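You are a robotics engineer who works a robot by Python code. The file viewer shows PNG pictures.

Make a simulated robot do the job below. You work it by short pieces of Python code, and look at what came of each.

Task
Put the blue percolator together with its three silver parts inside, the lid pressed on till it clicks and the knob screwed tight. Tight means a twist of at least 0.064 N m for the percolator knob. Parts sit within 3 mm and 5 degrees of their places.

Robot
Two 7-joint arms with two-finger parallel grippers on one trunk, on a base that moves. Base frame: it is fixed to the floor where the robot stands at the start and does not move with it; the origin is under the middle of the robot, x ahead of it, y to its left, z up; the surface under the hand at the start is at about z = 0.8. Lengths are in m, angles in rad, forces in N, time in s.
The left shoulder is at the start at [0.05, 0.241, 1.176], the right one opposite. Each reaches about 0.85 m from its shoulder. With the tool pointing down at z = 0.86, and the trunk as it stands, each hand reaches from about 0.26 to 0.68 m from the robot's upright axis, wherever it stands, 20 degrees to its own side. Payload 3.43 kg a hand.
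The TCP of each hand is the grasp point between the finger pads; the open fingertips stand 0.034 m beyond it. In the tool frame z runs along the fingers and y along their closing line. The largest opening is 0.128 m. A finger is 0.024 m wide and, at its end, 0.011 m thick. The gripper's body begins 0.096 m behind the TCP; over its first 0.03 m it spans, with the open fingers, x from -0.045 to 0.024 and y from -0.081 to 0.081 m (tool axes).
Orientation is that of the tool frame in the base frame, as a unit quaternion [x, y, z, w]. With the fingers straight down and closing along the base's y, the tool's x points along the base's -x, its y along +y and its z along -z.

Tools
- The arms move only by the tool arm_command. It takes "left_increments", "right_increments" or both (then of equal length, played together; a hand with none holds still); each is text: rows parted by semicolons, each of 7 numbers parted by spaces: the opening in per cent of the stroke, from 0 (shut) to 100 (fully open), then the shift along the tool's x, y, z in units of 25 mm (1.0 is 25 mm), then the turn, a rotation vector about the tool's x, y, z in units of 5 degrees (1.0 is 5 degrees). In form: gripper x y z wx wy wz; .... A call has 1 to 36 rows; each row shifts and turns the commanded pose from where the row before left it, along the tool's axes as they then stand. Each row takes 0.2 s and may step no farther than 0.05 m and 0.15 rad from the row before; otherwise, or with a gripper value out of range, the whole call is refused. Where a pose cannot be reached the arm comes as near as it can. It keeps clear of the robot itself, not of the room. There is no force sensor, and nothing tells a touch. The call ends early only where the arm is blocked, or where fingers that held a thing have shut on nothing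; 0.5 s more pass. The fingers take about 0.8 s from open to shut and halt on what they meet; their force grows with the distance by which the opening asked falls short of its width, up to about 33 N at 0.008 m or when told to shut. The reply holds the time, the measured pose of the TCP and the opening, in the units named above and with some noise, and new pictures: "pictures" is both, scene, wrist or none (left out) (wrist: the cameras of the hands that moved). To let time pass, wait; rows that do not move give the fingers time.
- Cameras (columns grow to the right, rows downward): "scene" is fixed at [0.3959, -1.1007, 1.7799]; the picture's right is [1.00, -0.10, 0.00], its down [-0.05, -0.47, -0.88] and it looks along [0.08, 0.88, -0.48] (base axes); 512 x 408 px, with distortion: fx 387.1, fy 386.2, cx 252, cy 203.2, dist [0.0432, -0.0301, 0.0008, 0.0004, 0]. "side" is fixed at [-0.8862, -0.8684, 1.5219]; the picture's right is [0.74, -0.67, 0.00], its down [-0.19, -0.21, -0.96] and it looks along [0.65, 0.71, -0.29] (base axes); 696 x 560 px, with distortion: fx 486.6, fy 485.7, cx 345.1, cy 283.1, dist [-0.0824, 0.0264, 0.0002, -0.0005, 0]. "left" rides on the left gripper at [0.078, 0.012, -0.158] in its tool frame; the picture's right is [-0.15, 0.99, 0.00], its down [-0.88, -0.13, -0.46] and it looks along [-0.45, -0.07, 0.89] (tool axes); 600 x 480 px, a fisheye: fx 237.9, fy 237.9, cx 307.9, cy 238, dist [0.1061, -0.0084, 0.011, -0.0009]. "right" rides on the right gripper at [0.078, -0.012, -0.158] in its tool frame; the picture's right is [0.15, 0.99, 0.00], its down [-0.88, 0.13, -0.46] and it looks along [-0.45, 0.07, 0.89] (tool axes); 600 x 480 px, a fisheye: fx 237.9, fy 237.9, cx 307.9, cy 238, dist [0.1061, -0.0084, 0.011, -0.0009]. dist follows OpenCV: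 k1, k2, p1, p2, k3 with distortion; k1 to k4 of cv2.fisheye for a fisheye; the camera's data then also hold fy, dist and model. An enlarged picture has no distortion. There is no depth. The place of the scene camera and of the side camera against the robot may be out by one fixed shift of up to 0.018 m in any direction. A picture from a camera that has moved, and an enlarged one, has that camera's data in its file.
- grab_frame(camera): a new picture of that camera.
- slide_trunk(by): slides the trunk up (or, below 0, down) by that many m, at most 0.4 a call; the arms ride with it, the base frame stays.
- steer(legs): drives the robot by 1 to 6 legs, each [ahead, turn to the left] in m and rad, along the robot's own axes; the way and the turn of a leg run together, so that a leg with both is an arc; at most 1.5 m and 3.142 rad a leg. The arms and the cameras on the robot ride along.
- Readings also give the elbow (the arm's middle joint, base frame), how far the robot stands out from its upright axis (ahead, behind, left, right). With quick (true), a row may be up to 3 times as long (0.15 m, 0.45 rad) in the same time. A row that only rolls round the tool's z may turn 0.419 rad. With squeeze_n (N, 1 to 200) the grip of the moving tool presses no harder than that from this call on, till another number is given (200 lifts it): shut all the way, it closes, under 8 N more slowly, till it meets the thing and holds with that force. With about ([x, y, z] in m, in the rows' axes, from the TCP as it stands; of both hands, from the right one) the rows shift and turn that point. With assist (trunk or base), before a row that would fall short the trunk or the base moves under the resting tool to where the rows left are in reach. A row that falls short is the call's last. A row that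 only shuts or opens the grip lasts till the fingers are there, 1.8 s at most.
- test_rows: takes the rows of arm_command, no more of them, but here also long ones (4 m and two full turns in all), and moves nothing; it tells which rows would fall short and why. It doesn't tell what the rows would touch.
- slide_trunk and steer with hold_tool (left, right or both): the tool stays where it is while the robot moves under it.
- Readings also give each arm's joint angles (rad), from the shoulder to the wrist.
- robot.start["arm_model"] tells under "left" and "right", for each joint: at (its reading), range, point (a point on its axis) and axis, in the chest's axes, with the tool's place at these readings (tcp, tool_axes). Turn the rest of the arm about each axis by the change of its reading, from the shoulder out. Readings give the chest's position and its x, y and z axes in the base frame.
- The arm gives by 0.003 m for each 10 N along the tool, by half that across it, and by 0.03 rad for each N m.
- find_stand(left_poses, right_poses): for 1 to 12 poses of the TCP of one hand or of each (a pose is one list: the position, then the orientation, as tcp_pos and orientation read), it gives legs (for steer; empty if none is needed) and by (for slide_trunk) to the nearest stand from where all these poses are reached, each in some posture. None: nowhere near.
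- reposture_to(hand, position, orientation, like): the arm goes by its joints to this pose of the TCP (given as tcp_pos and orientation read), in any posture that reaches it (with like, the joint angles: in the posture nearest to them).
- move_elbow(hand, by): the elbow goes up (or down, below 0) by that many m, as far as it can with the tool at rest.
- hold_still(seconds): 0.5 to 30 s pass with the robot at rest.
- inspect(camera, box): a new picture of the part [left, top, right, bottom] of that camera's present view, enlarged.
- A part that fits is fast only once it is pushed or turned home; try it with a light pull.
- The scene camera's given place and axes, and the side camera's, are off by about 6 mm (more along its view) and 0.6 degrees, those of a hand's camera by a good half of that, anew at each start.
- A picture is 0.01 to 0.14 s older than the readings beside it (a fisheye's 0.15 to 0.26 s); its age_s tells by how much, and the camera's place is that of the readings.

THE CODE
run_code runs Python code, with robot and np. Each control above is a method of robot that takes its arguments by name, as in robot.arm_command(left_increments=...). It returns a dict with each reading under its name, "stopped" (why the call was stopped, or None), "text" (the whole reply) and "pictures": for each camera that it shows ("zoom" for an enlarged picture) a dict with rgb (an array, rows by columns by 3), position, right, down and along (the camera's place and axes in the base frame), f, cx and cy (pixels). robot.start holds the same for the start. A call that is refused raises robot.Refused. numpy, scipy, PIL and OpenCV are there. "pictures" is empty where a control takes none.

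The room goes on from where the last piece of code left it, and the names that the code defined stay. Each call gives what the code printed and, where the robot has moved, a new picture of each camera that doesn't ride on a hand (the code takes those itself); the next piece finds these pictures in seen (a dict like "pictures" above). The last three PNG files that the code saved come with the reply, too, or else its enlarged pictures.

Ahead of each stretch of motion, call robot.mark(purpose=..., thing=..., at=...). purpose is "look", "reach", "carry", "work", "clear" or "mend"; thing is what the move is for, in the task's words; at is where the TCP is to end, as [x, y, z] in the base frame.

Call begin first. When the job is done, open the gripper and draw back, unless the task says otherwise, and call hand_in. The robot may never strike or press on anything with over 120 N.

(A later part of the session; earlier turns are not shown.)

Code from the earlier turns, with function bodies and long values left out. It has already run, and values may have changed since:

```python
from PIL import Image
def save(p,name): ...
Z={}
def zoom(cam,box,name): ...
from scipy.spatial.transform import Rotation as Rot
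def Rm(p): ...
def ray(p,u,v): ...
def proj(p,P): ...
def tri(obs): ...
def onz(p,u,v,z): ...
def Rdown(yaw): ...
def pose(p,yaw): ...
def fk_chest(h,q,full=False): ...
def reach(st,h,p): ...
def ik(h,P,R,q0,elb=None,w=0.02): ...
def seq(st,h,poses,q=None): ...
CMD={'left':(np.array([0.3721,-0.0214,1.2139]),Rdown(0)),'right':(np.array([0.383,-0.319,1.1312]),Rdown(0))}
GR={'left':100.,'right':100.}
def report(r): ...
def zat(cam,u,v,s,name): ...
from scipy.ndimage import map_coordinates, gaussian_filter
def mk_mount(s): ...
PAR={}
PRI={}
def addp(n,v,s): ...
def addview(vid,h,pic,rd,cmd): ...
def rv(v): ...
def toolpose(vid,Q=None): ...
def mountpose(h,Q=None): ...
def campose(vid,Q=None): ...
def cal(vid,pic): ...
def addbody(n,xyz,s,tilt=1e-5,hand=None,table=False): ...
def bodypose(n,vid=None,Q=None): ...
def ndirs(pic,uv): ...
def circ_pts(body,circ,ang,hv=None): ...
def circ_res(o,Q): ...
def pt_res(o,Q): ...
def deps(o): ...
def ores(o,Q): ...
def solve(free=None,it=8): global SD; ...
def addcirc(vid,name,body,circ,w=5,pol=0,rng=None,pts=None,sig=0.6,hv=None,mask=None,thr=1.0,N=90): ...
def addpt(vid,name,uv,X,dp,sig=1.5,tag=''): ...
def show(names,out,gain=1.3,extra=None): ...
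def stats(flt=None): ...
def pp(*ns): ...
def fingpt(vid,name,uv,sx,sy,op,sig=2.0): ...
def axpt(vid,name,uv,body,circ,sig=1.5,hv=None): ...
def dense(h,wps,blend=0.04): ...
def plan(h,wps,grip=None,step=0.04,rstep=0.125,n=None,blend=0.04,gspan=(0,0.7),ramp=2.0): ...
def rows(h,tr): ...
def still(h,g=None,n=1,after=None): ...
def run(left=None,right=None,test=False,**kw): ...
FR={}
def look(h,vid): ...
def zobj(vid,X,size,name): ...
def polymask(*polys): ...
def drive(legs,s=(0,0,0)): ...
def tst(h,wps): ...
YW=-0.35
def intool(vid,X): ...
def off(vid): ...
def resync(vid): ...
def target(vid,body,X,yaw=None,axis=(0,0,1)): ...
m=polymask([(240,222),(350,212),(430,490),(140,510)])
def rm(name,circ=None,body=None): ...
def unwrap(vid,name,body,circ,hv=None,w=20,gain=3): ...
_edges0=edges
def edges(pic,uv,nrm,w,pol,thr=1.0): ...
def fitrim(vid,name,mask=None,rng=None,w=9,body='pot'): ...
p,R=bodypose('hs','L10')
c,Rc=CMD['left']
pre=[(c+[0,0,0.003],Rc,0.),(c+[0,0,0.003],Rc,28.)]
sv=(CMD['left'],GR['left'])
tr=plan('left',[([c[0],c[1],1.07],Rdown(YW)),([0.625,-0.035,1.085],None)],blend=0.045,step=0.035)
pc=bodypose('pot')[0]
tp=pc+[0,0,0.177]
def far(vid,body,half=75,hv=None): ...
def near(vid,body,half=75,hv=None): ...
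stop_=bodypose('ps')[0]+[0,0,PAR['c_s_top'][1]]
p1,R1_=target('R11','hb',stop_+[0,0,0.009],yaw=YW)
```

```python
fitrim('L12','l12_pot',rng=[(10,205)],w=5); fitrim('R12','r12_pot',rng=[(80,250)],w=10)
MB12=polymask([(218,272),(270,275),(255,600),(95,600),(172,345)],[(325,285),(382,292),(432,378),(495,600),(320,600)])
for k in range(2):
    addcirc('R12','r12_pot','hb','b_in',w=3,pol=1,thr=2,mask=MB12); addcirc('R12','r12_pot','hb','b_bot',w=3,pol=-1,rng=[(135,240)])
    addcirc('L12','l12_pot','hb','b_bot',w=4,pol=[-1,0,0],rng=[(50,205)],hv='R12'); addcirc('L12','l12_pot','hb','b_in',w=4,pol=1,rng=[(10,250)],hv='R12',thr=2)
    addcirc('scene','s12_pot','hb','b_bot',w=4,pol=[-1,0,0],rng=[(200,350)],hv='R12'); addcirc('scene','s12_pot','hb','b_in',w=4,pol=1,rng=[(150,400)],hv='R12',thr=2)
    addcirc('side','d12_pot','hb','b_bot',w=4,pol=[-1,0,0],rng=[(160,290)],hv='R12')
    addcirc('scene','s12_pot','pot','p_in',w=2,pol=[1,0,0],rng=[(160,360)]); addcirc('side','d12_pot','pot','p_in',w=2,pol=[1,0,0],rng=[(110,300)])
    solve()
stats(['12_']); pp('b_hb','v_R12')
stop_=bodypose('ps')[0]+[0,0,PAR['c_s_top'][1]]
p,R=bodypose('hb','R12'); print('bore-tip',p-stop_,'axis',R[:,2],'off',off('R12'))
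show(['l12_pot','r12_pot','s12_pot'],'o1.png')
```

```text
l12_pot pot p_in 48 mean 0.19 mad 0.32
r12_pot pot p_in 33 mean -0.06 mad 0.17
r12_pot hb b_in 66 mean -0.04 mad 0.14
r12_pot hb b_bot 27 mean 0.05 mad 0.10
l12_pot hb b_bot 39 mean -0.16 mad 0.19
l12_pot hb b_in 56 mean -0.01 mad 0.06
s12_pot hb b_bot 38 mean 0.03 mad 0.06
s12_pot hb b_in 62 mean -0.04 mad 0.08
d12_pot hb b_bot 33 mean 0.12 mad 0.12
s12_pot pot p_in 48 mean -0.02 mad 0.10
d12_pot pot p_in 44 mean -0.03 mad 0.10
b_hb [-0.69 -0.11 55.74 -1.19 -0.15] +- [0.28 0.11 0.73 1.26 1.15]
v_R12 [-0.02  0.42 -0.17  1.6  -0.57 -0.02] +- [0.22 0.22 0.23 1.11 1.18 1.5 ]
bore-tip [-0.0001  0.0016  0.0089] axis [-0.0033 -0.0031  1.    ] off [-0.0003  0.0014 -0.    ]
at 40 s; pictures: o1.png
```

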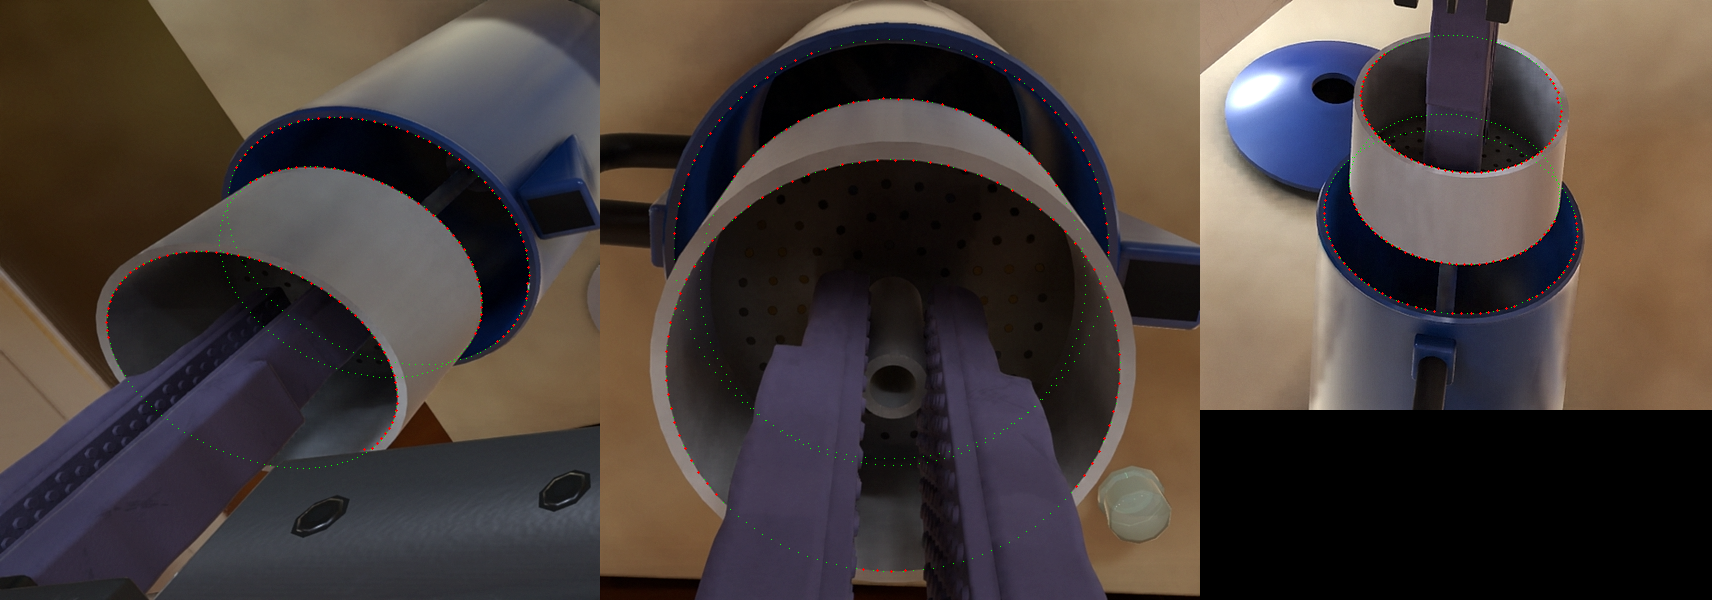

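```python
resync('R12')
p1,R1_=target('R12','hb',stop_+[0,0,0.005]); p2,_=target('R12','hb',stop_+[0,0,-0.005])
tr=[(p1+[0,0,0.001],R1_,0.),(p1-[0,0,0.002],R1_,0.),(p1-[0,0,0.005],R1_,0.),(p1-[0,0,0.008],R1_,0.),(p2,R1_,0.)]
r=run(right=tr)
def chk_basket(n,rim=(80,250)):
    v='R%d'%n; look('right',v); zat('right',310,212,160,'r%d_pot'%n); zobj('scene',stop_,0.15,'s%d_pot'%n); zobj('side',stop_,0.15,'d%d_pot'%n)
    return v
v=chk_basket(13)
for k in range(2):
    w=9 if k==0 else 3
    addcirc('scene','s13_pot','hb','b_bot',w=w,pol=[-1,0,0],rng=[(200,350)],hv=v); addcirc('scene','s13_pot','hb','b_in',w=w,pol=1,rng=[(150,400)],hv=v,thr=2)
    addcirc('side','d13_pot','hb','b_bot',w=w,pol=[-1,0,0],rng=[(160,290)],hv=v); solve()
fitrim(v,'r13_pot',rng=[(100,230)],w=6)
stats(['13_']); p,R=bodypose('hb',v); print('bore-tip',p-stop_,'axis',R[:,2],'off',off(v))
show(['r13_pot','s13_pot','d13_pot'],'o1.png')
```

```text
t 41.3 stopped None chest [0.1846, -0.1258, 1.1768] base [0.1815, -0.1293, -0.349]
  left [ 0.6248 -0.0335  1.0841] err mm [-0.2  1.5 -0.9] rot mrad [-3.6  2.7  0.3] grip 0.0359 q [2.082, 0.969, -1.691, 2.005, 1.963, -1.719, 1.047] elbow [0.557, 0.2553, 1.2692]
  right [ 0.6078 -0.2733  1.0255] err mm [-0.6 -1.1  0.9] rot mrad [ 1.1 -0.5  2.6] grip 0.0122 q [1.868, 0.175, -1.682, 1.482, -1.276, 1.538, -1.857] elbow [0.4155, -0.5043, 1.2649]
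s13_pot hb b_bot 38 mean -0.15 mad 0.15
s13_pot hb b_in 63 mean 0.01 mad 0.07
d13_pot hb b_bot 33 mean 0.09 mad 0.09
r13_pot pot p_in 24 mean 0.06 mad 0.12
bore-tip [ 0.0004 -0.0007 -0.0047] axis [-0.003  -0.0001  1.    ] off [ 0.0003 -0.0007  0.0003]
at 41 s; pictures: scene, side, s13_pot.png, d13_pot.png, o1.png
```

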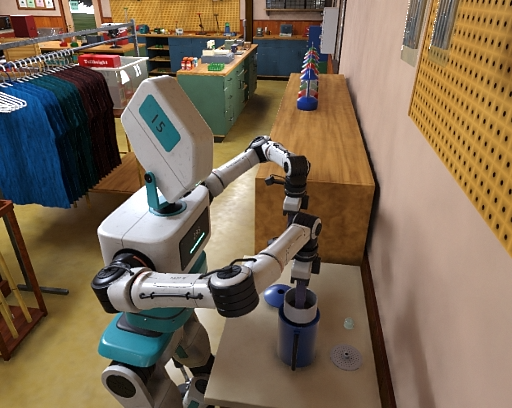

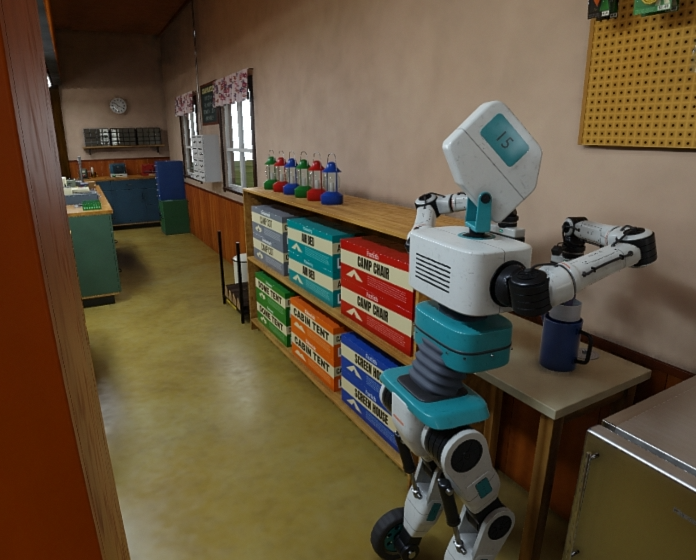

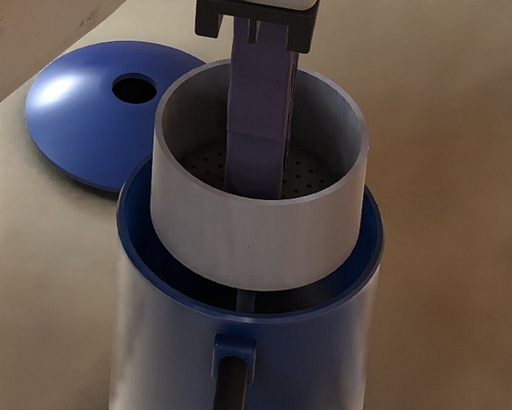

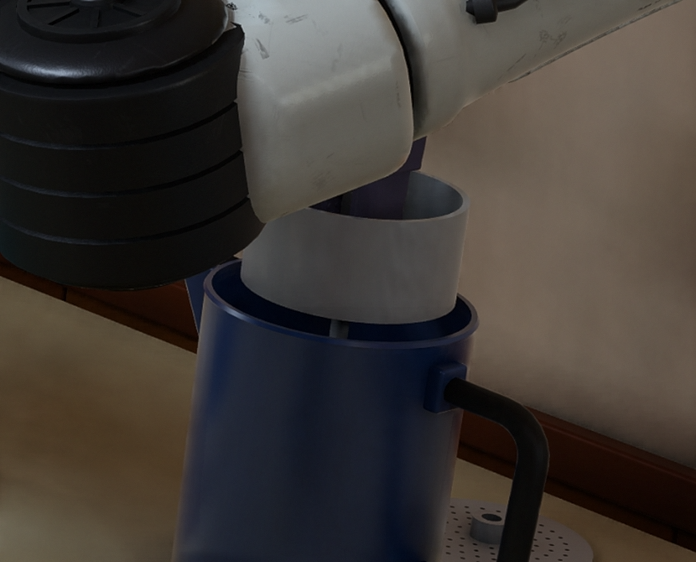

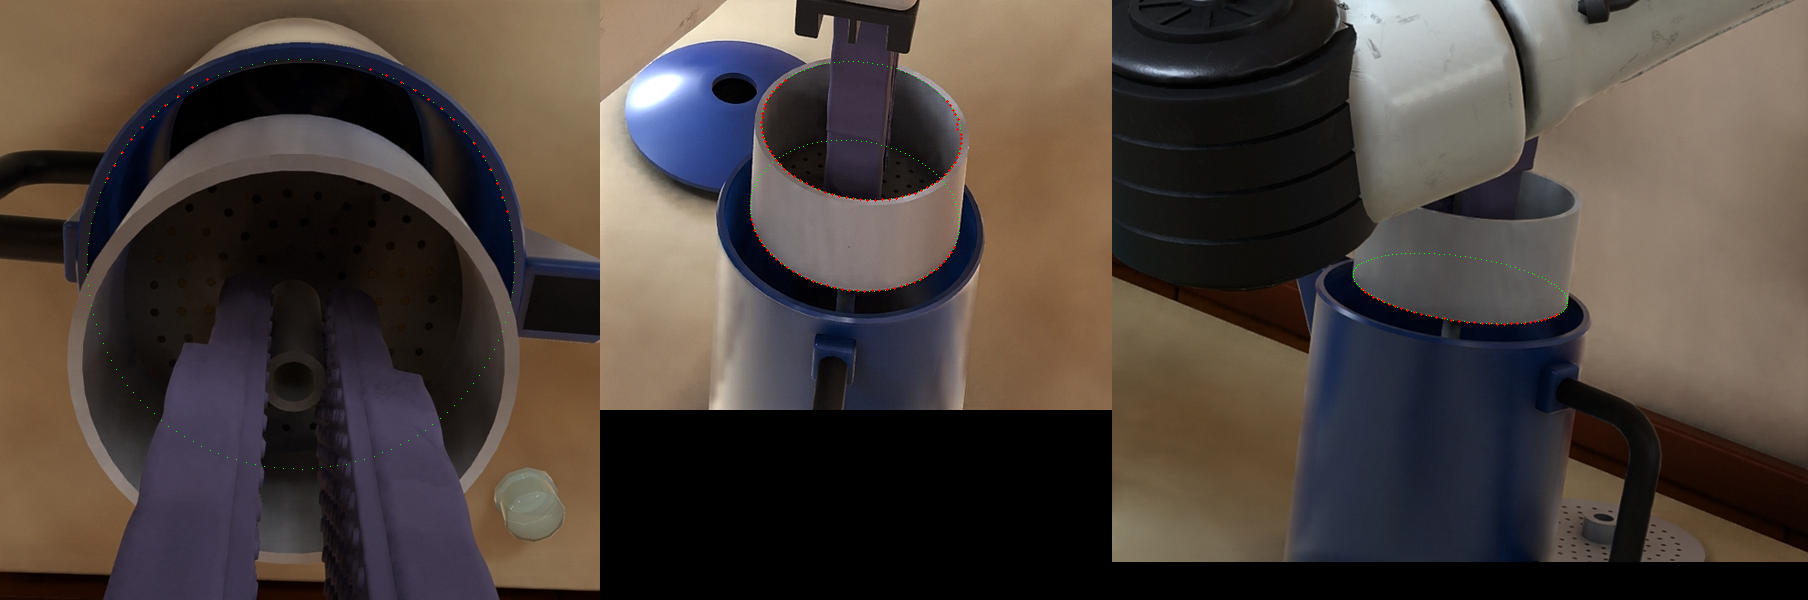

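```python
resync('R13')
pc=bodypose('pot')[0]; ps=bodypose('ps')[0]; zc=ps[2]+PAR['c_s_col'][1]
xy=pc[:2]+0.5*(ps[:2]-pc[:2])
p1,R1_=target('R13','hb',[ps[0],ps[1],stop_[2]-0.012]); p2,_=target('R13','hb',[xy[0],xy[1],zc+0.0002]); print(p2)
tr=plan('right',[(p1,R1_),(p2,None)],step=0.011,blend=0.003)
r=run(right=tr+still('right',None,1,tr))
v=chk_basket(14); zat('right',310,232,70,'r14_tube'); zobj(v,pc+[0,0,0.165],0.145,'r14_pot'); look('left','L14'); zobj('L14',pc+[0,0,0.16],0.15,'l14_pot')
show(['r14_pot','r14_tube','l14_pot'],'o1.png',gain=1.8)
```

```text
[ 0.6079 -0.2714  0.9437]
t 43.6 stopped None chest [0.1845, -0.1258, 1.1769] base [0.1815, -0.1293, -0.349]
  left [ 0.6246 -0.0335  1.0842] err mm [-0.4  1.5 -0.8] rot mrad [-3.6  2.7  0.3] grip 0.0359 q [2.082, 0.969, -1.691, 2.005, 1.963, -1.719, 1.047] elbow [0.557, 0.2553, 1.2692]
  right [ 0.6076 -0.2708  0.9443] err mm [-0.3  0.6  0.6] rot mrad [ 1.4  1.3 -2.2] grip 0.0122 q [1.738, 0.169, -1.766, 1.518, -1.393, 1.415, -1.826] elbow [0.4276, -0.5057, 1.2251]
at 44 s; pictures: scene, side, L14.png, l14_pot.png, o1.png
```

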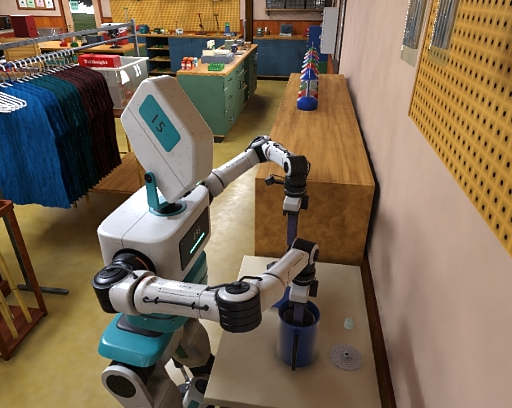

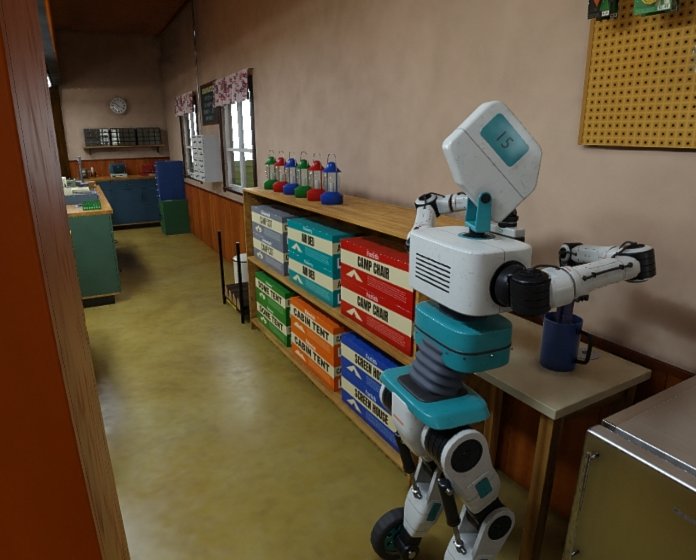

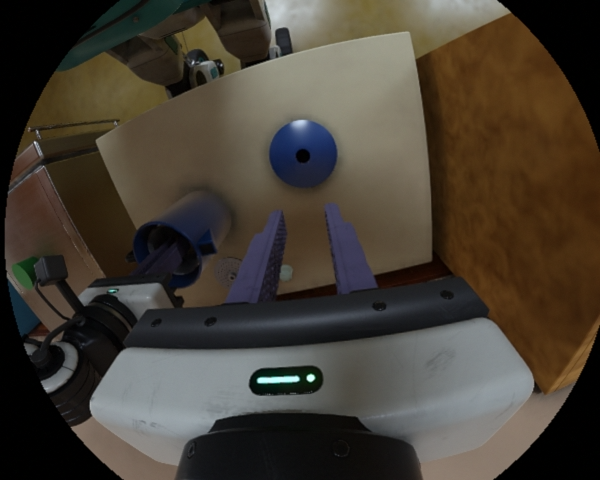

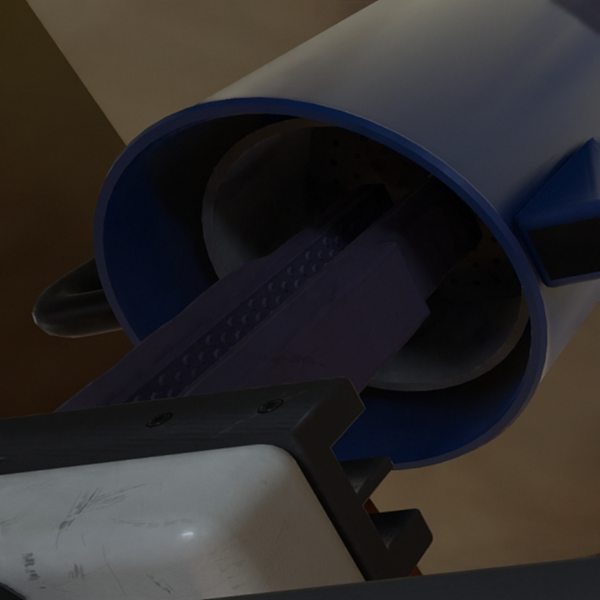

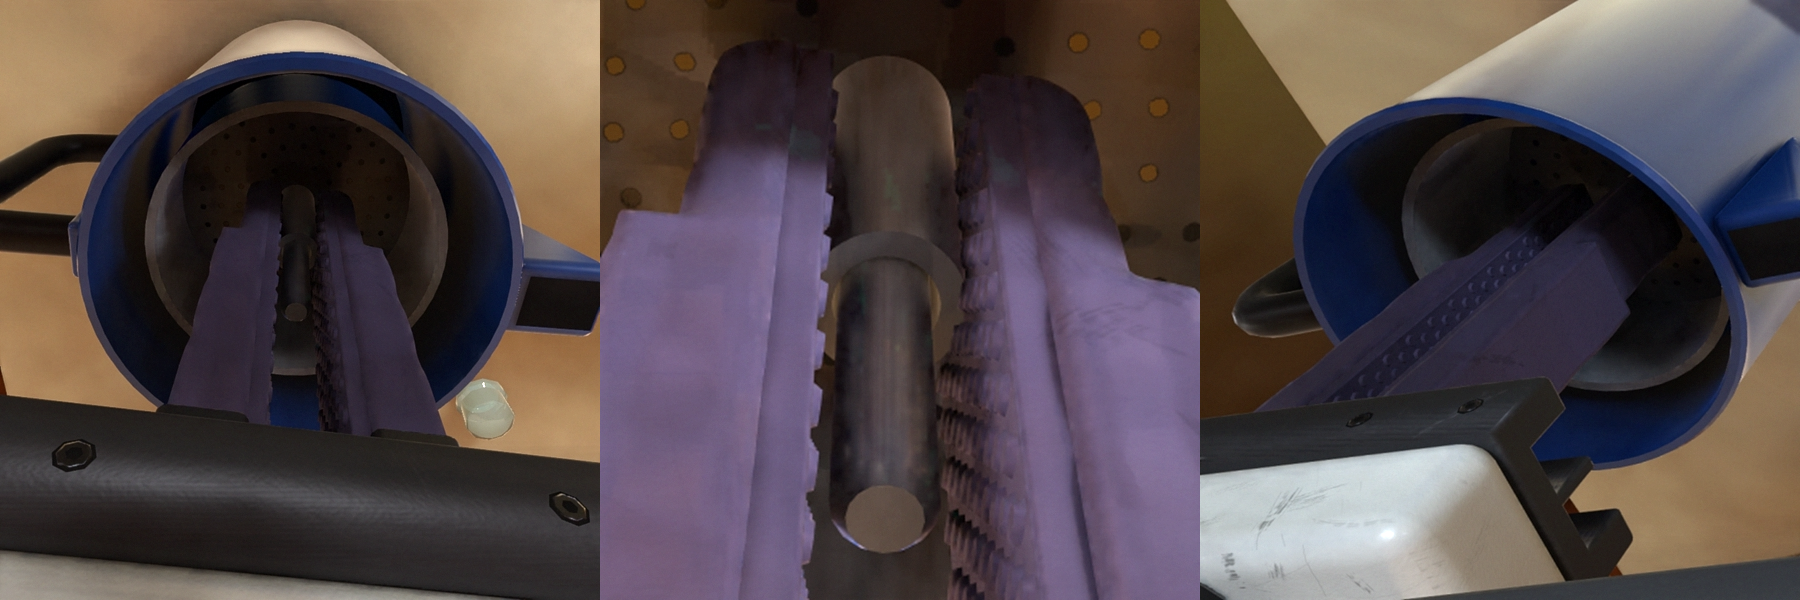

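```python
pc=bodypose('pot')[0]
# handle plane from the top bar seen from above and the side
X1,e1=tri([(cal('side',Z['d_pot']),433,172),(cal('scene',Z['s_lid']),278,365)]); print('upper root',X1,e1)
for vid,n,uv in [('R13','r13_pot',(20,232)),('R12','r12_pot',(10,222)),('L10','l10_pot',(15,315)),('L6','l6_pot',(10,331))]:
    q=onz(cal(vid,Z[n]),*uv,X1[2])-pc; print(n,np.degrees(np.arctan2(q[1],q[0])),np.hypot(*q[:2]))
az=np.radians(-101.3); hd=np.array([np.cos(az),np.sin(az),0]); hn=np.cross([0,0,1],hd)
for uv in [(433,172),(480,190),(506,225),(497,280),(487,335),(455,361),(405,353)]:
    o,d=ray(cal('side',Z['d_pot']),*uv); q=o+d*((pc-o)@hn)/(d@hn)-pc; print(uv,round(q@hd,4),round(q[2],4))
# wall: line where the pink wall meets the red rail, from two cameras
n_=np.array([0.971,-0.239,0])
def plane(c,a,b):
    o,d1=ray(c,*a);_,d2=ray(c,*b); n=np.cross(d1,d2); return n,n@o
def ray2(c,a):
    o,d=ray(c,*a); return np.array([o@n_,o[2]]),np.array([d@n_,d[2]])
def meet(r1,r2):
    t=np.linalg.solve(np.c_[r1[1],-r2[1]],r2[0]-r1[0]); return r1[0]+t[0]*r1[1]
print('wall',meet(ray2(cal('scene',Z['s_knob']),(444,200)),ray2(cal('R11',Z['r11_pot']),(500,517))))
print('knob',tri([(cal('R14',Z['r14_pot']),490,416),(cal('R13',Z['r13_pot']),534,512),(cal('scene',Z['s_knob2']),265,170),(cal('L11',Z['l11_knob']),327,312)]))
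```

```text
upper root [ 0.589  -0.3351  0.94  ] [0.0004, 0.0004]
r13_pot -107.33756507350195 0.08134107366811247
r12_pot -106.32938795627135 0.08002108177840557
l10_pot -106.93090790091884 0.08553573755107867
l6_pot -105.95269244564422 0.07646247713395088
(433, 172) 0.0625 0.1393
(480, 190) 0.0885 0.1387
(506, 225) 0.1046 0.1254
(497, 280) 0.1045 0.0951
(487, 335) 0.1038 0.0642
(455, 361) 0.0894 0.0434
(405, 353) 0.0621 0.0365
wall [0.9215 0.8275]
knob (array([ 0.8021, -0.1838,  0.8227]), [0.0018, 0.002, 0.0015, 0.0024])
at 44 s; pictures: none, as the robot has not moved
```

```python
az=np.radians(-106.7); hd=np.array([np.cos(az),np.sin(az),0]); hn=np.cross([0,0,1],hd)
for uv in [(433,172),(506,225),(497,280),(487,335),(405,353)]:
    o,d=ray(cal('side',Z['d_pot']),*uv); q=o+d*((pc-o)@hn)/(d@hn)-pc; print(uv,round(q@hd,4),round(q[2],4))
up=np.array([0,0,1.]); pit=np.radians(35)
tz_=-hd*np.cos(pit)-up*np.sin(pit); tx_=-hd*np.sin(pit)+up*np.cos(pit); RH=Rot.from_matrix(np.c_[tx_,np.cross(tz_,tx_),tz_])
PH=pc+hd*0.118+up*0.10; PHpre=PH-0.085*tz_; print(PH,PHpre)
def plan_after(h,pre,wps,**kw):
    sv=(CMD[h],GR[h]); CMD[h]=(pre[-1][0],pre[-1][1]); GR[h]=pre[-1][2]
    try: return pre+plan(h,wps,**kw)
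    finally: CMD[h],GR[h]=sv
c,Rc=CMD['right']
def slerp(A,B,t): return Rot.from_rotvec((B*A.inv()).as_rotvec()*t)*A
trR=plan_after('right',still('right',22),[([c[0],c[1],1.045],None),(pc+hd*0.165+up*0.235,slerp(Rc,RH,0.7)),(PHpre,RH)],step=0.03,rstep=0.14,blend=[0.025,0.05])
sp=bodypose('spr')[0]; YS=-0.9
trL=still('left',None,9)+plan('left',[([sp[0],sp[1],1.03],Rdown(YS)),([sp[0],sp[1],0.862],None)],step=0.035,blend=0.05,ramp=3)
trL+=still('left',None,1,trL)
print(len(trR),len(trL))
robot.mark(purpose='reach',thing='silver spreader plate (the right hand lets go of the basket and draws back)',at=[float(sp[0]),float(sp[1]),0.837])
r=run(left=trL,right=trR)
if r:
    look('left','L15'); look('right','R15')
    zobj('L15',sp,0.12,'l15_spr'); zobj('L15',sp+[0,0,0.014],0.03,'l15_hub'); zobj('R15',pc+[0,0,0.165],0.15,'r15_pot'); zobj('scene',stop_,0.15,'s15_pot'); zobj('scene',sp+[0,0,0.02],0.15,'s15_spr')
    show(['l15_spr','l15_hub','s15_spr'],'o1.png'); show(['r15_pot','s15_pot'],'o2.png',gain=1.6); Image.fromarray(np.hstack([FR['L15']['rgb'],FR['R15']['rgb']])).save('o3.png')
```

```text
(433, 172) 0.0666 0.142
(506, 225) 0.1111 0.1301
(497, 280) 0.1109 0.1
(487, 335) 0.1102 0.0692
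(405, 353) 0.0661 0.0397
[ 0.5742 -0.384   0.8982] [ 0.5542 -0.4507  0.947 ]
19 27
t 49.9 stopped None chest [0.1846, -0.1259, 1.1766] base [0.1815, -0.1293, -0.349]
  left [ 0.7583 -0.3031  0.8626] err mm [1.4 0.1 0.6] rot mrad [0.  0.  0.4] grip 0.0359 q [1.504, -0.072, -1.798, 0.609, 1.716, -1.389, 0.126] elbow [0.5877, -0.0612, 1.1505]
  right [ 0.5521 -0.4504  0.9469] err mm [-2.1  0.3 -0.1] rot mrad [-2.3  6.5 -3. ] grip 0.0283 q [1.386, 1.091, -1.613, 1.628, -0.693, 1.054, -1.447] elbow [0.2077, -0.6733, 1.1462]
at 50 s; pictures: scene, side, o1.png, o2.png, o3.png
```

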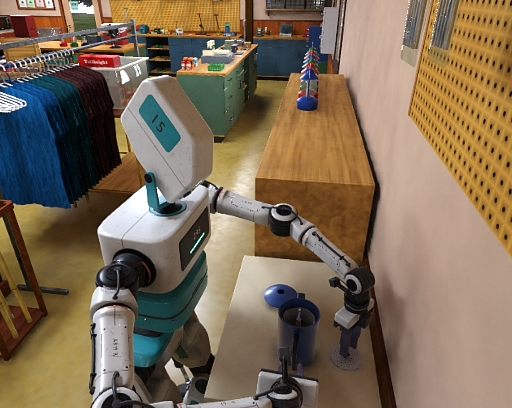

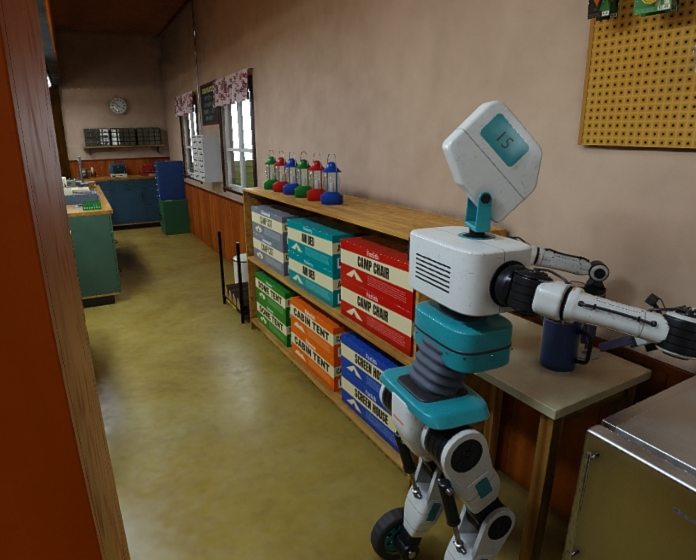

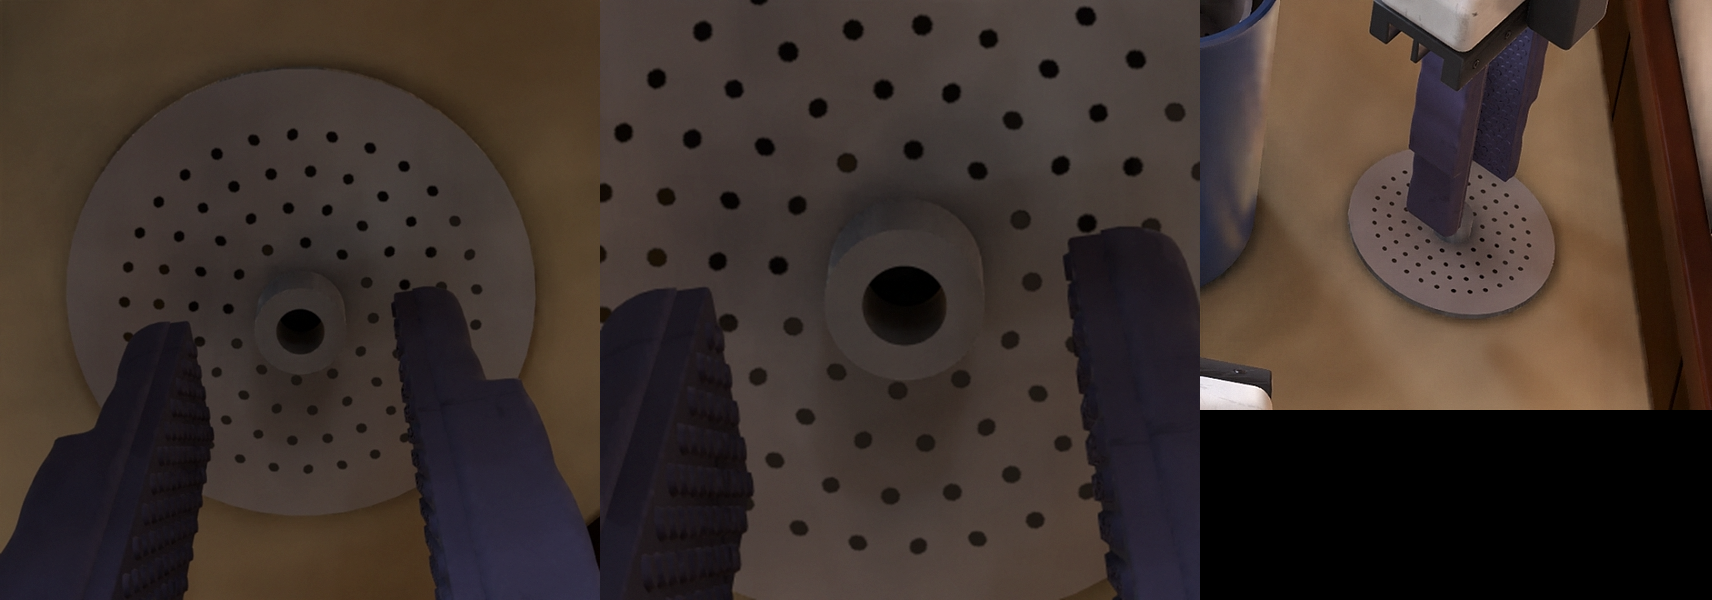

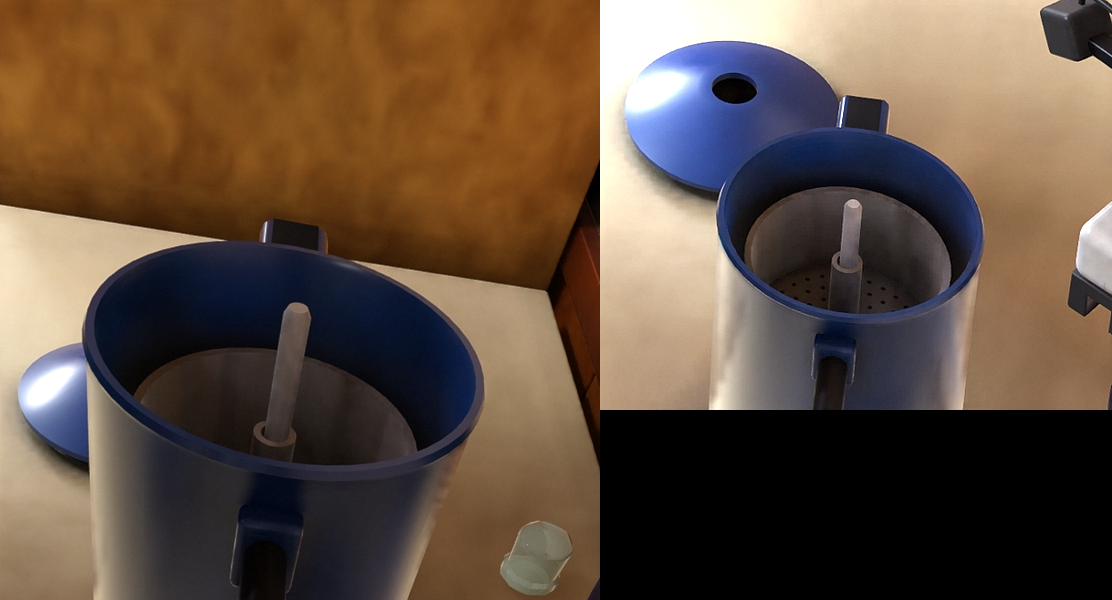

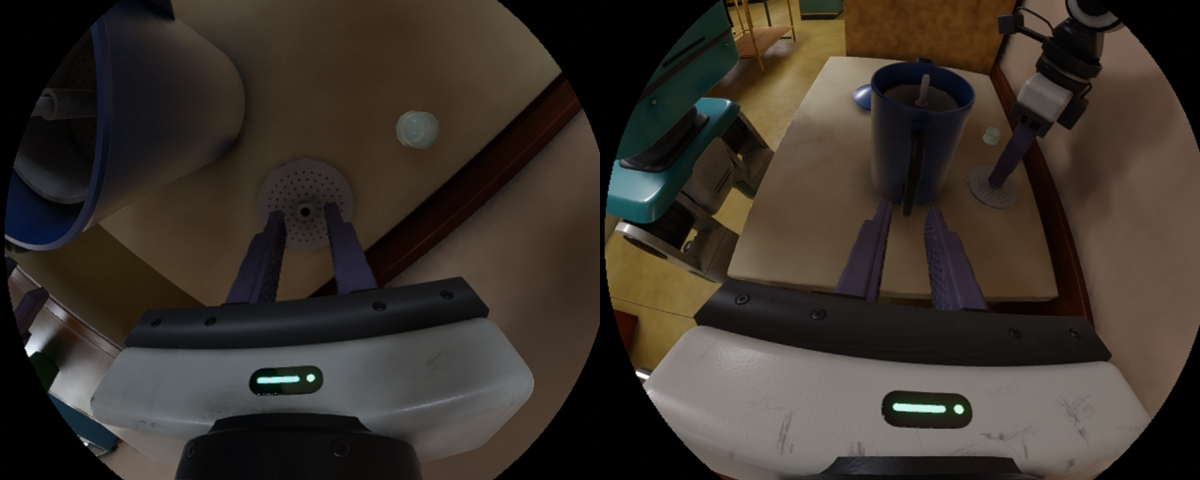

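```python
axpt('L15','l15_hub',(304.5,305.5),'spr','r_hole'); solve()
m=polymask([(135,322),(190,320),(215,450),(190,600),(0,600),(55,435)],[(392,292),(462,290),(525,380),(600,600),(425,600)])
addcirc('L15','l15_spr','spr','r_out',w=5,pol=[0.3,0,-1],mask=m,rng=[(-150,50)]); addcirc('L15','l15_hub','spr','r_hole',w=4,pol=1,N=40,sig=1)
fitrim('R15','r15_pot',w=7)
zobj('R15',sp+[0,0,0.02],0.12,'r15_spr'); addcirc('R15','r15_spr','spr','r_out',w=4,pol=[0.3,0,-1],rng=[(-30,30),(110,170)])
addbody('ps2',PAR['b_ps'][:3],[0.003,0.003,0.002],table=True)
axpt('R15','r15_pot',(297.5,307.5),'ps2','s_top'); axpt('scene','s15_pot',(252.5,203.5),'ps2','s_top')
kn=np.array([0.802,-0.184,0.81])
zobj('L15',kn,0.05,'l15_knob'); zobj('R15',kn,0.05,'r15_knob'); zobj('L15',stop_-[0,0,0.015],0.06,'l15_top')
solve(); stats(['15_']); pp('b_ps2','b_ps','b_pot','b_spr','tz','c_r_out','c_r_hub','m_left','m_right'); print(intool('L15',bodypose('spr')[0]),off('L15'))
show(['l15_knob','r15_knob','l15_top'],'o1.png',gain=1.8); show(['r15_spr','r15_pot'],'o2.png',gain=1.8)
```

```text
l15_spr spr r_out 26 mean -0.02 mad 0.18
l15_hub spr r_hole 40 mean 0.22 mad 0.22
r15_pot pot p_in 75 mean -0.07 mad 0.09
r15_spr spr r_out 30 mean 0.11 mad 0.11
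l15_hub sprr_hole [-0.5  0.2]
r15_pot ps2s_top [0.1 0. ]
s15_pot ps2s_top [-0. -0.]
b_ps2 [ 608.5  -272.37    3.76    0.      0.  ] +- [0.64 1.43 0.87 0.01 0.01]
b_ps [ 608.92 -272.43    3.74    0.      0.  ] +- [0.3  0.21 0.31 0.01 0.01]
b_pot [ 608.06 -270.91    0.      0.      0.  ] +- [0.27 0.19 0.01 0.01 0.01]
b_spr [ 756.83 -303.      0.      0.      0.  ] +- [0.31 0.25 0.01 0.01 0.01]
tz [798.69] +- [0.59]
c_r_out [48.04  3.07] +- [0.06 0.2 ]
c_r_hub [ 9.06 14.26] +- [0.06 0.24]
m_left [ 1.79  1.54 -4.3  -1.19  2.89 -5.95] +- [0.32 0.22 0.63 0.8  0.82 0.91]
m_right [-4.06  0.17  6.8  -1.1   1.51  0.05] +- [0.29 0.18 0.61 0.69 0.76 0.83]
[0.0009 0.     0.0638] [ 0.0005 -0.0005  0.0005]
at 50 s; pictures: l15_top.png, o1.png, o2.png
```

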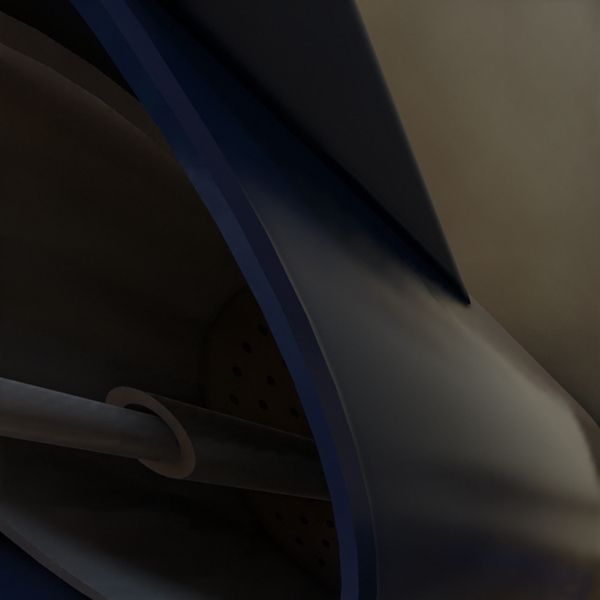

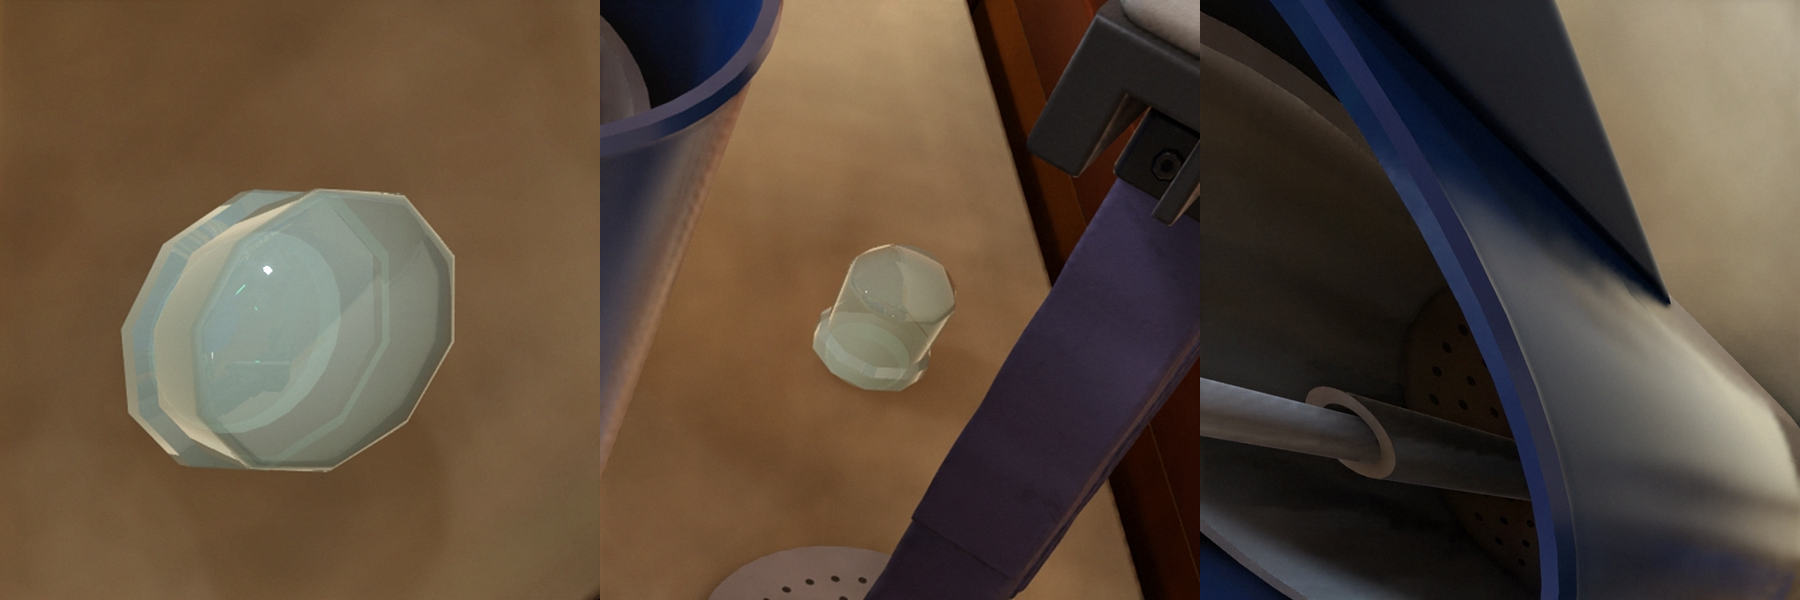

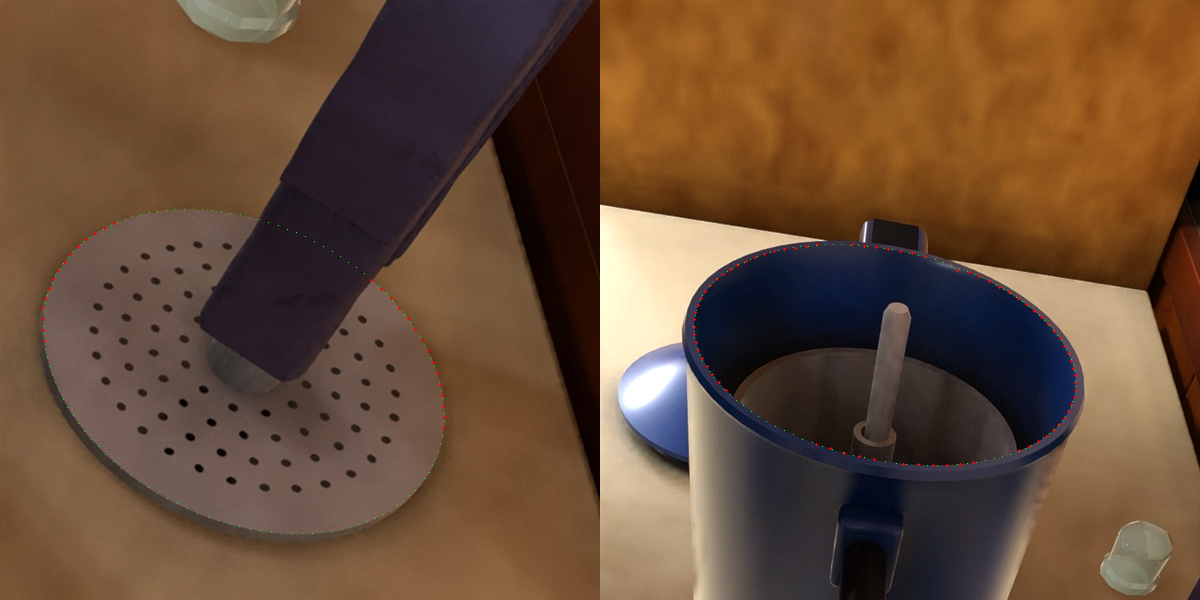

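```python
PRI['b_ps2'][1][2]=0.00015; PRI['b_ps2'][0][2]=PAR['b_ps'][2]
for vid,n in [('R15','r15_pot'),('scene','s15_pot')]: addcirc(vid,n,'ps2','s_top',w=3,pol=-1,rng=far(vid,'ps2',40),N=40)
solve(); pp('b_ps2')
resync('L15'); sp=bodypose('spr')[0]
tr=plan('left',[(sp+[0,0,0.0031+0.0015+0.034],Rdown(YS))],step=0.01)
r=run(left=tr+still('left',None,1,tr)+still('left',0,1,tr))
stop_=bodypose('ps2')[0]+[0,0,PAR['c_s_top'][1]]
if 0.013<r['left_grip_width']<0.02:
    c=CMD['left'][0]; p1=stop_+[0,0,0.0386+0.009]
    robot.mark(purpose='carry',thing='silver spreader plate',at=[float(p1[0]),float(p1[1]),0.977])
    tr=plan('left',[([c[0],c[1],1.045],None),([p1[0],p1[1],1.045],Rdown(YW)),(p1,None)],step=0.03,blend=[0.045,0.015],ramp=3)
    r=run(left=tr+still('left',None,1,tr))
    look('left','L16'); look('right','R16')
    zat('left',308,215,160,'l16_pot'); zat('left',308,228,70,'l16_hub'); zobj('R16',pc+[0,0,0.175],0.14,'r16_pot'); zobj('scene',stop_,0.15,'s16_pot')
    show(['l16_pot','l16_hub'],'o1.png',gain=1.6); show(['r16_pot','s16_pot'],'o2.png',gain=1.6)
```

```text
b_ps2 [ 608.67 -272.26    3.75    0.      0.  ] +- [0.34 0.34 0.14 0.01 0.01]
t 51.6 stopped None chest [0.1846, -0.1258, 1.1766] base [0.1815, -0.1293, -0.349]
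  left [ 0.757  -0.3024  0.8366] err mm [ 0.2  0.6 -0.7] rot mrad [0.  0.  0.4] grip 0.0168 q [1.452, -0.093, -1.799, 0.564, 1.693, -1.354, 0.106] elbow [0.5841, -0.0654, 1.1335]
  right [ 0.552  -0.4504  0.9469] err mm [-2.2  0.3 -0.1] rot mrad [-2.3  6.5 -3. ] grip 0.0283 q [1.386, 1.091, -1.613, 1.628, -0.693, 1.054, -1.447] elbow [0.2077, -0.6733, 1.1462]
t 55.2 stopped None chest [0.1845, -0.1258, 1.1763] base [0.1815, -0.1293, -0.349]
  left [ 0.6095 -0.2725  1.0231] err mm [ 0.8 -0.2  1.1] rot mrad [-2.   0.3 -1.7] grip 0.0168 q [1.895, 0.218, -1.721, 1.52, 1.892, -1.51, 1.267] elbow [0.602, 0.0303, 1.2729]
  right [ 0.552  -0.4503  0.947 ] err mm [-2.2  0.4  0. ] rot mrad [-2.3  6.5 -3. ] grip 0.0283 q [1.386, 1.091, -1.613, 1.628, -0.693, 1.056, -1.445] elbow [0.2077, -0.6733, 1.1462]
at 55 s; pictures: scene, side, s16_pot.png, o1.png, o2.png
```

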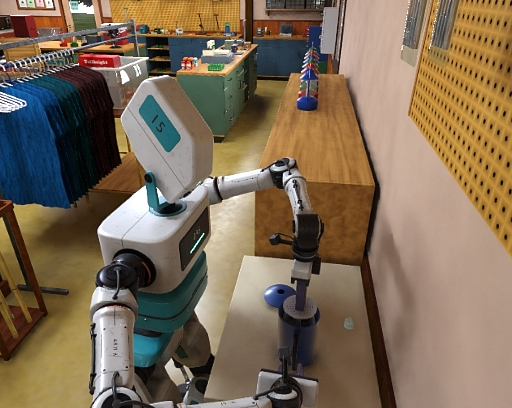

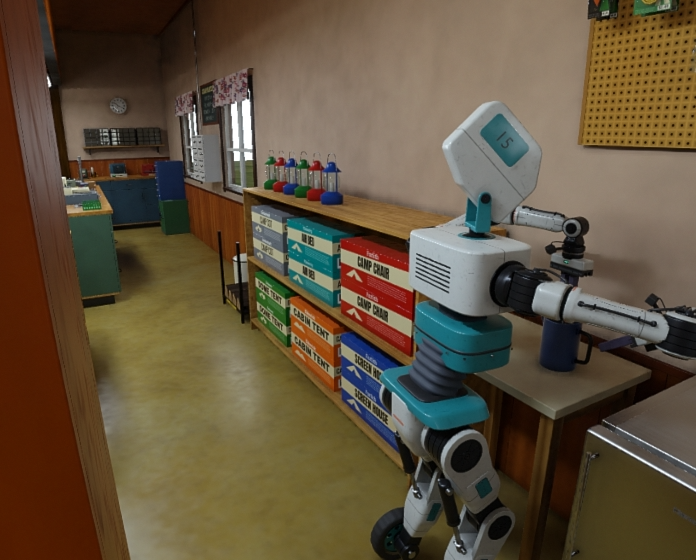

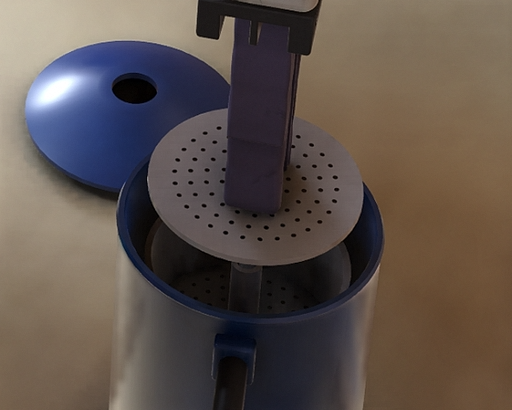

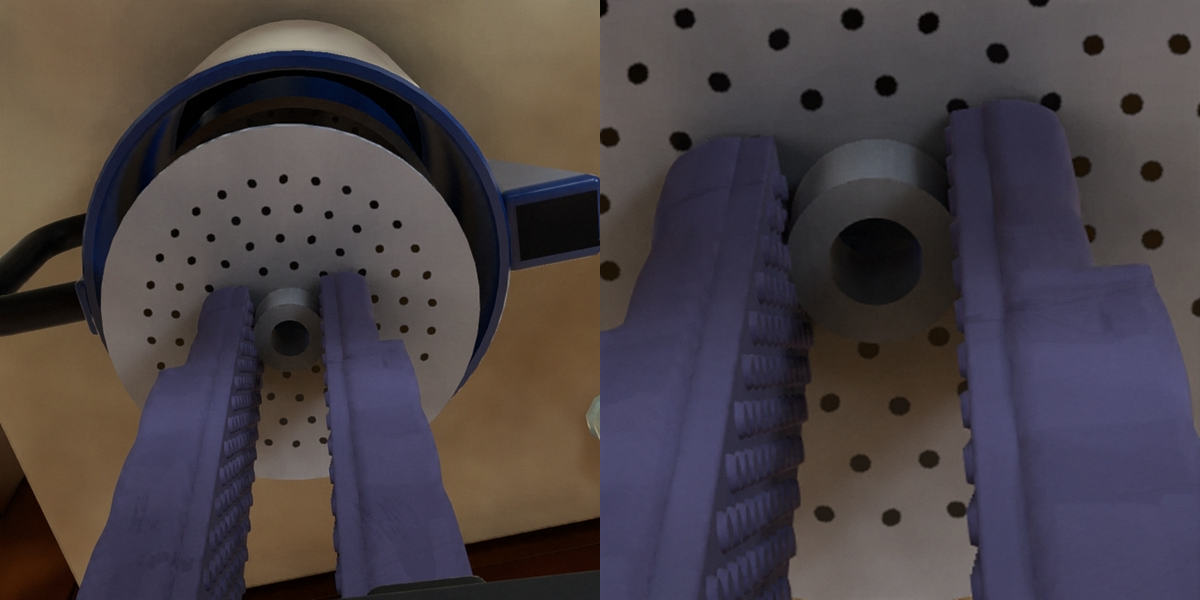

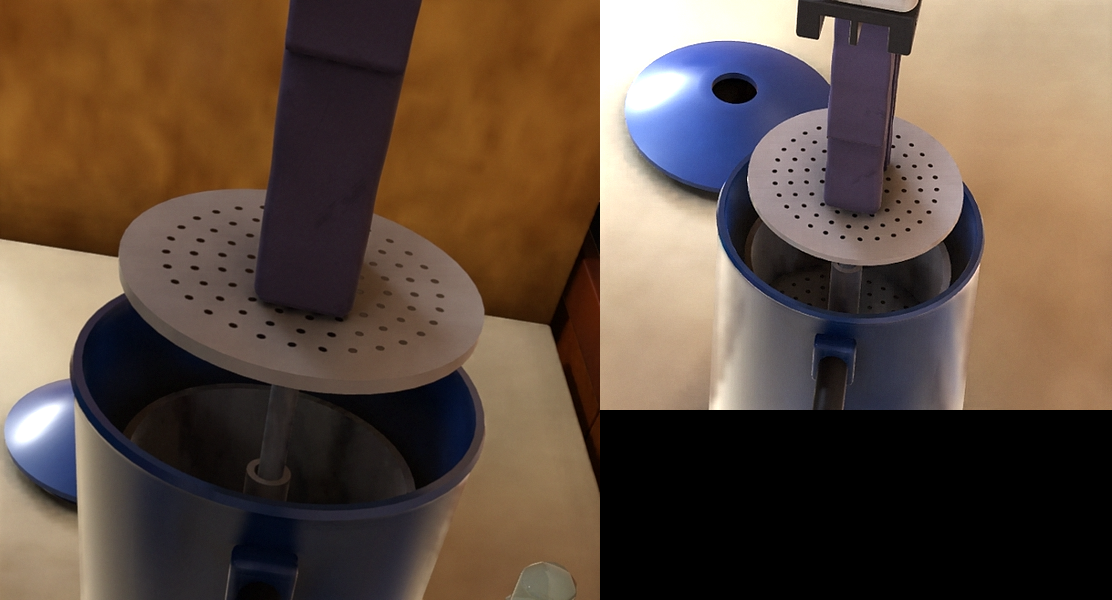

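```python
addbody('hr',[0,0,0.0386],[0.002,0.0005,0.002],tilt=0.02,hand='left'); addp('c_r_bot',[PAR['c_r_out'][0],0],[0.0001,1e-5])
axpt('L16','l16_hub',(276,261),'hr','r_hole'); solve()
fitrim('L16','l16_pot',rng=[(50,250)],w=9); fitrim('R16','r16_pot',rng=[(130,380)],w=5)
MR=polymask([(205,290),(250,287),(262,400),(245,600),(78,600),(158,370)],[(318,275),(365,270),(405,340),(475,600),(338,600)])
for k in range(2):
    w=7 if k==0 else 3
    addcirc('L16','l16_pot','hr','r_out',w=w,pol=[0,0,-1],rng=[(-110,70)],mask=MR); addcirc('L16','l16_pot','hr','r_bot',w=w,pol=-1,rng=[(100,220)]); addcirc('L16','l16_hub','hr','r_hole',w=w,pol=1,N=40,sig=1)
    addcirc('R16','r16_pot','hr','r_bot',w=w,pol=[-1,0,0],rng=[(185,325)],hv='L16'); addcirc('R16','r16_pot','hr','r_out',w=w,pol=[0,0,-1],rng=[(-10,45),(100,160)],hv='L16')
    addcirc('scene','s16_pot','hr','r_bot',w=w,pol=[-1,0,0],rng=[(190,330)],hv='L16'); addcirc('scene','s16_pot','hr','r_out',w=w,pol=[-1,0,0],rng=[(110,165)],hv='L16')
    solve()
stats(['16_']); pp('b_hr','b_ps2','b_pot')
stop_=bodypose('ps2')[0]+[0,0,PAR['c_s_top'][1]]
p,R=bodypose('hr','L16'); print('bore-tip',p-stop_,'axis',R[:,2],'off',off('L16'))
show(['l16_pot','r16_pot','s16_pot'],'o1.png')
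```

```text
l16_pot pot p_in 38 mean -0.42 mad 0.42
r16_pot pot p_in 45 mean -0.03 mad 0.61
l16_pot hr r_out 23 mean 0.11 mad 0.20
l16_pot hr r_bot 30 mean 0.12 mad 0.19
l16_hub hr r_hole 39 mean 0.20 mad 0.24
r16_pot hr r_bot 6 mean -0.62 mad 0.62
r16_pot hr r_out 7 mean 0.23 mad 0.23
s16_pot hr r_bot 35 mean 0.37 mad 0.37
s16_pot hr r_out 13 mean -0.19 mad 0.19
l16_hub hrr_hole [-0.5  0.7]
b_hr [ 0.58 -0.1  37.52  0.54 -1.61] +- [0.25 0.12 0.53 2.34 2.12]
b_ps2 [ 608.68 -272.03    3.73    0.      0.  ] +- [0.33 0.34 0.14 0.01 0.01]
b_pot [ 608.02 -270.87    0.      0.      0.  ] +- [0.25 0.18 0.01 0.01 0.01]
bore-tip [-0.0001 -0.0008  0.0118] axis [0.0001 0.0029 1.    ] off [ 0.0006 -0.0006  0.0017]
at 55 s; pictures: o1.png
```

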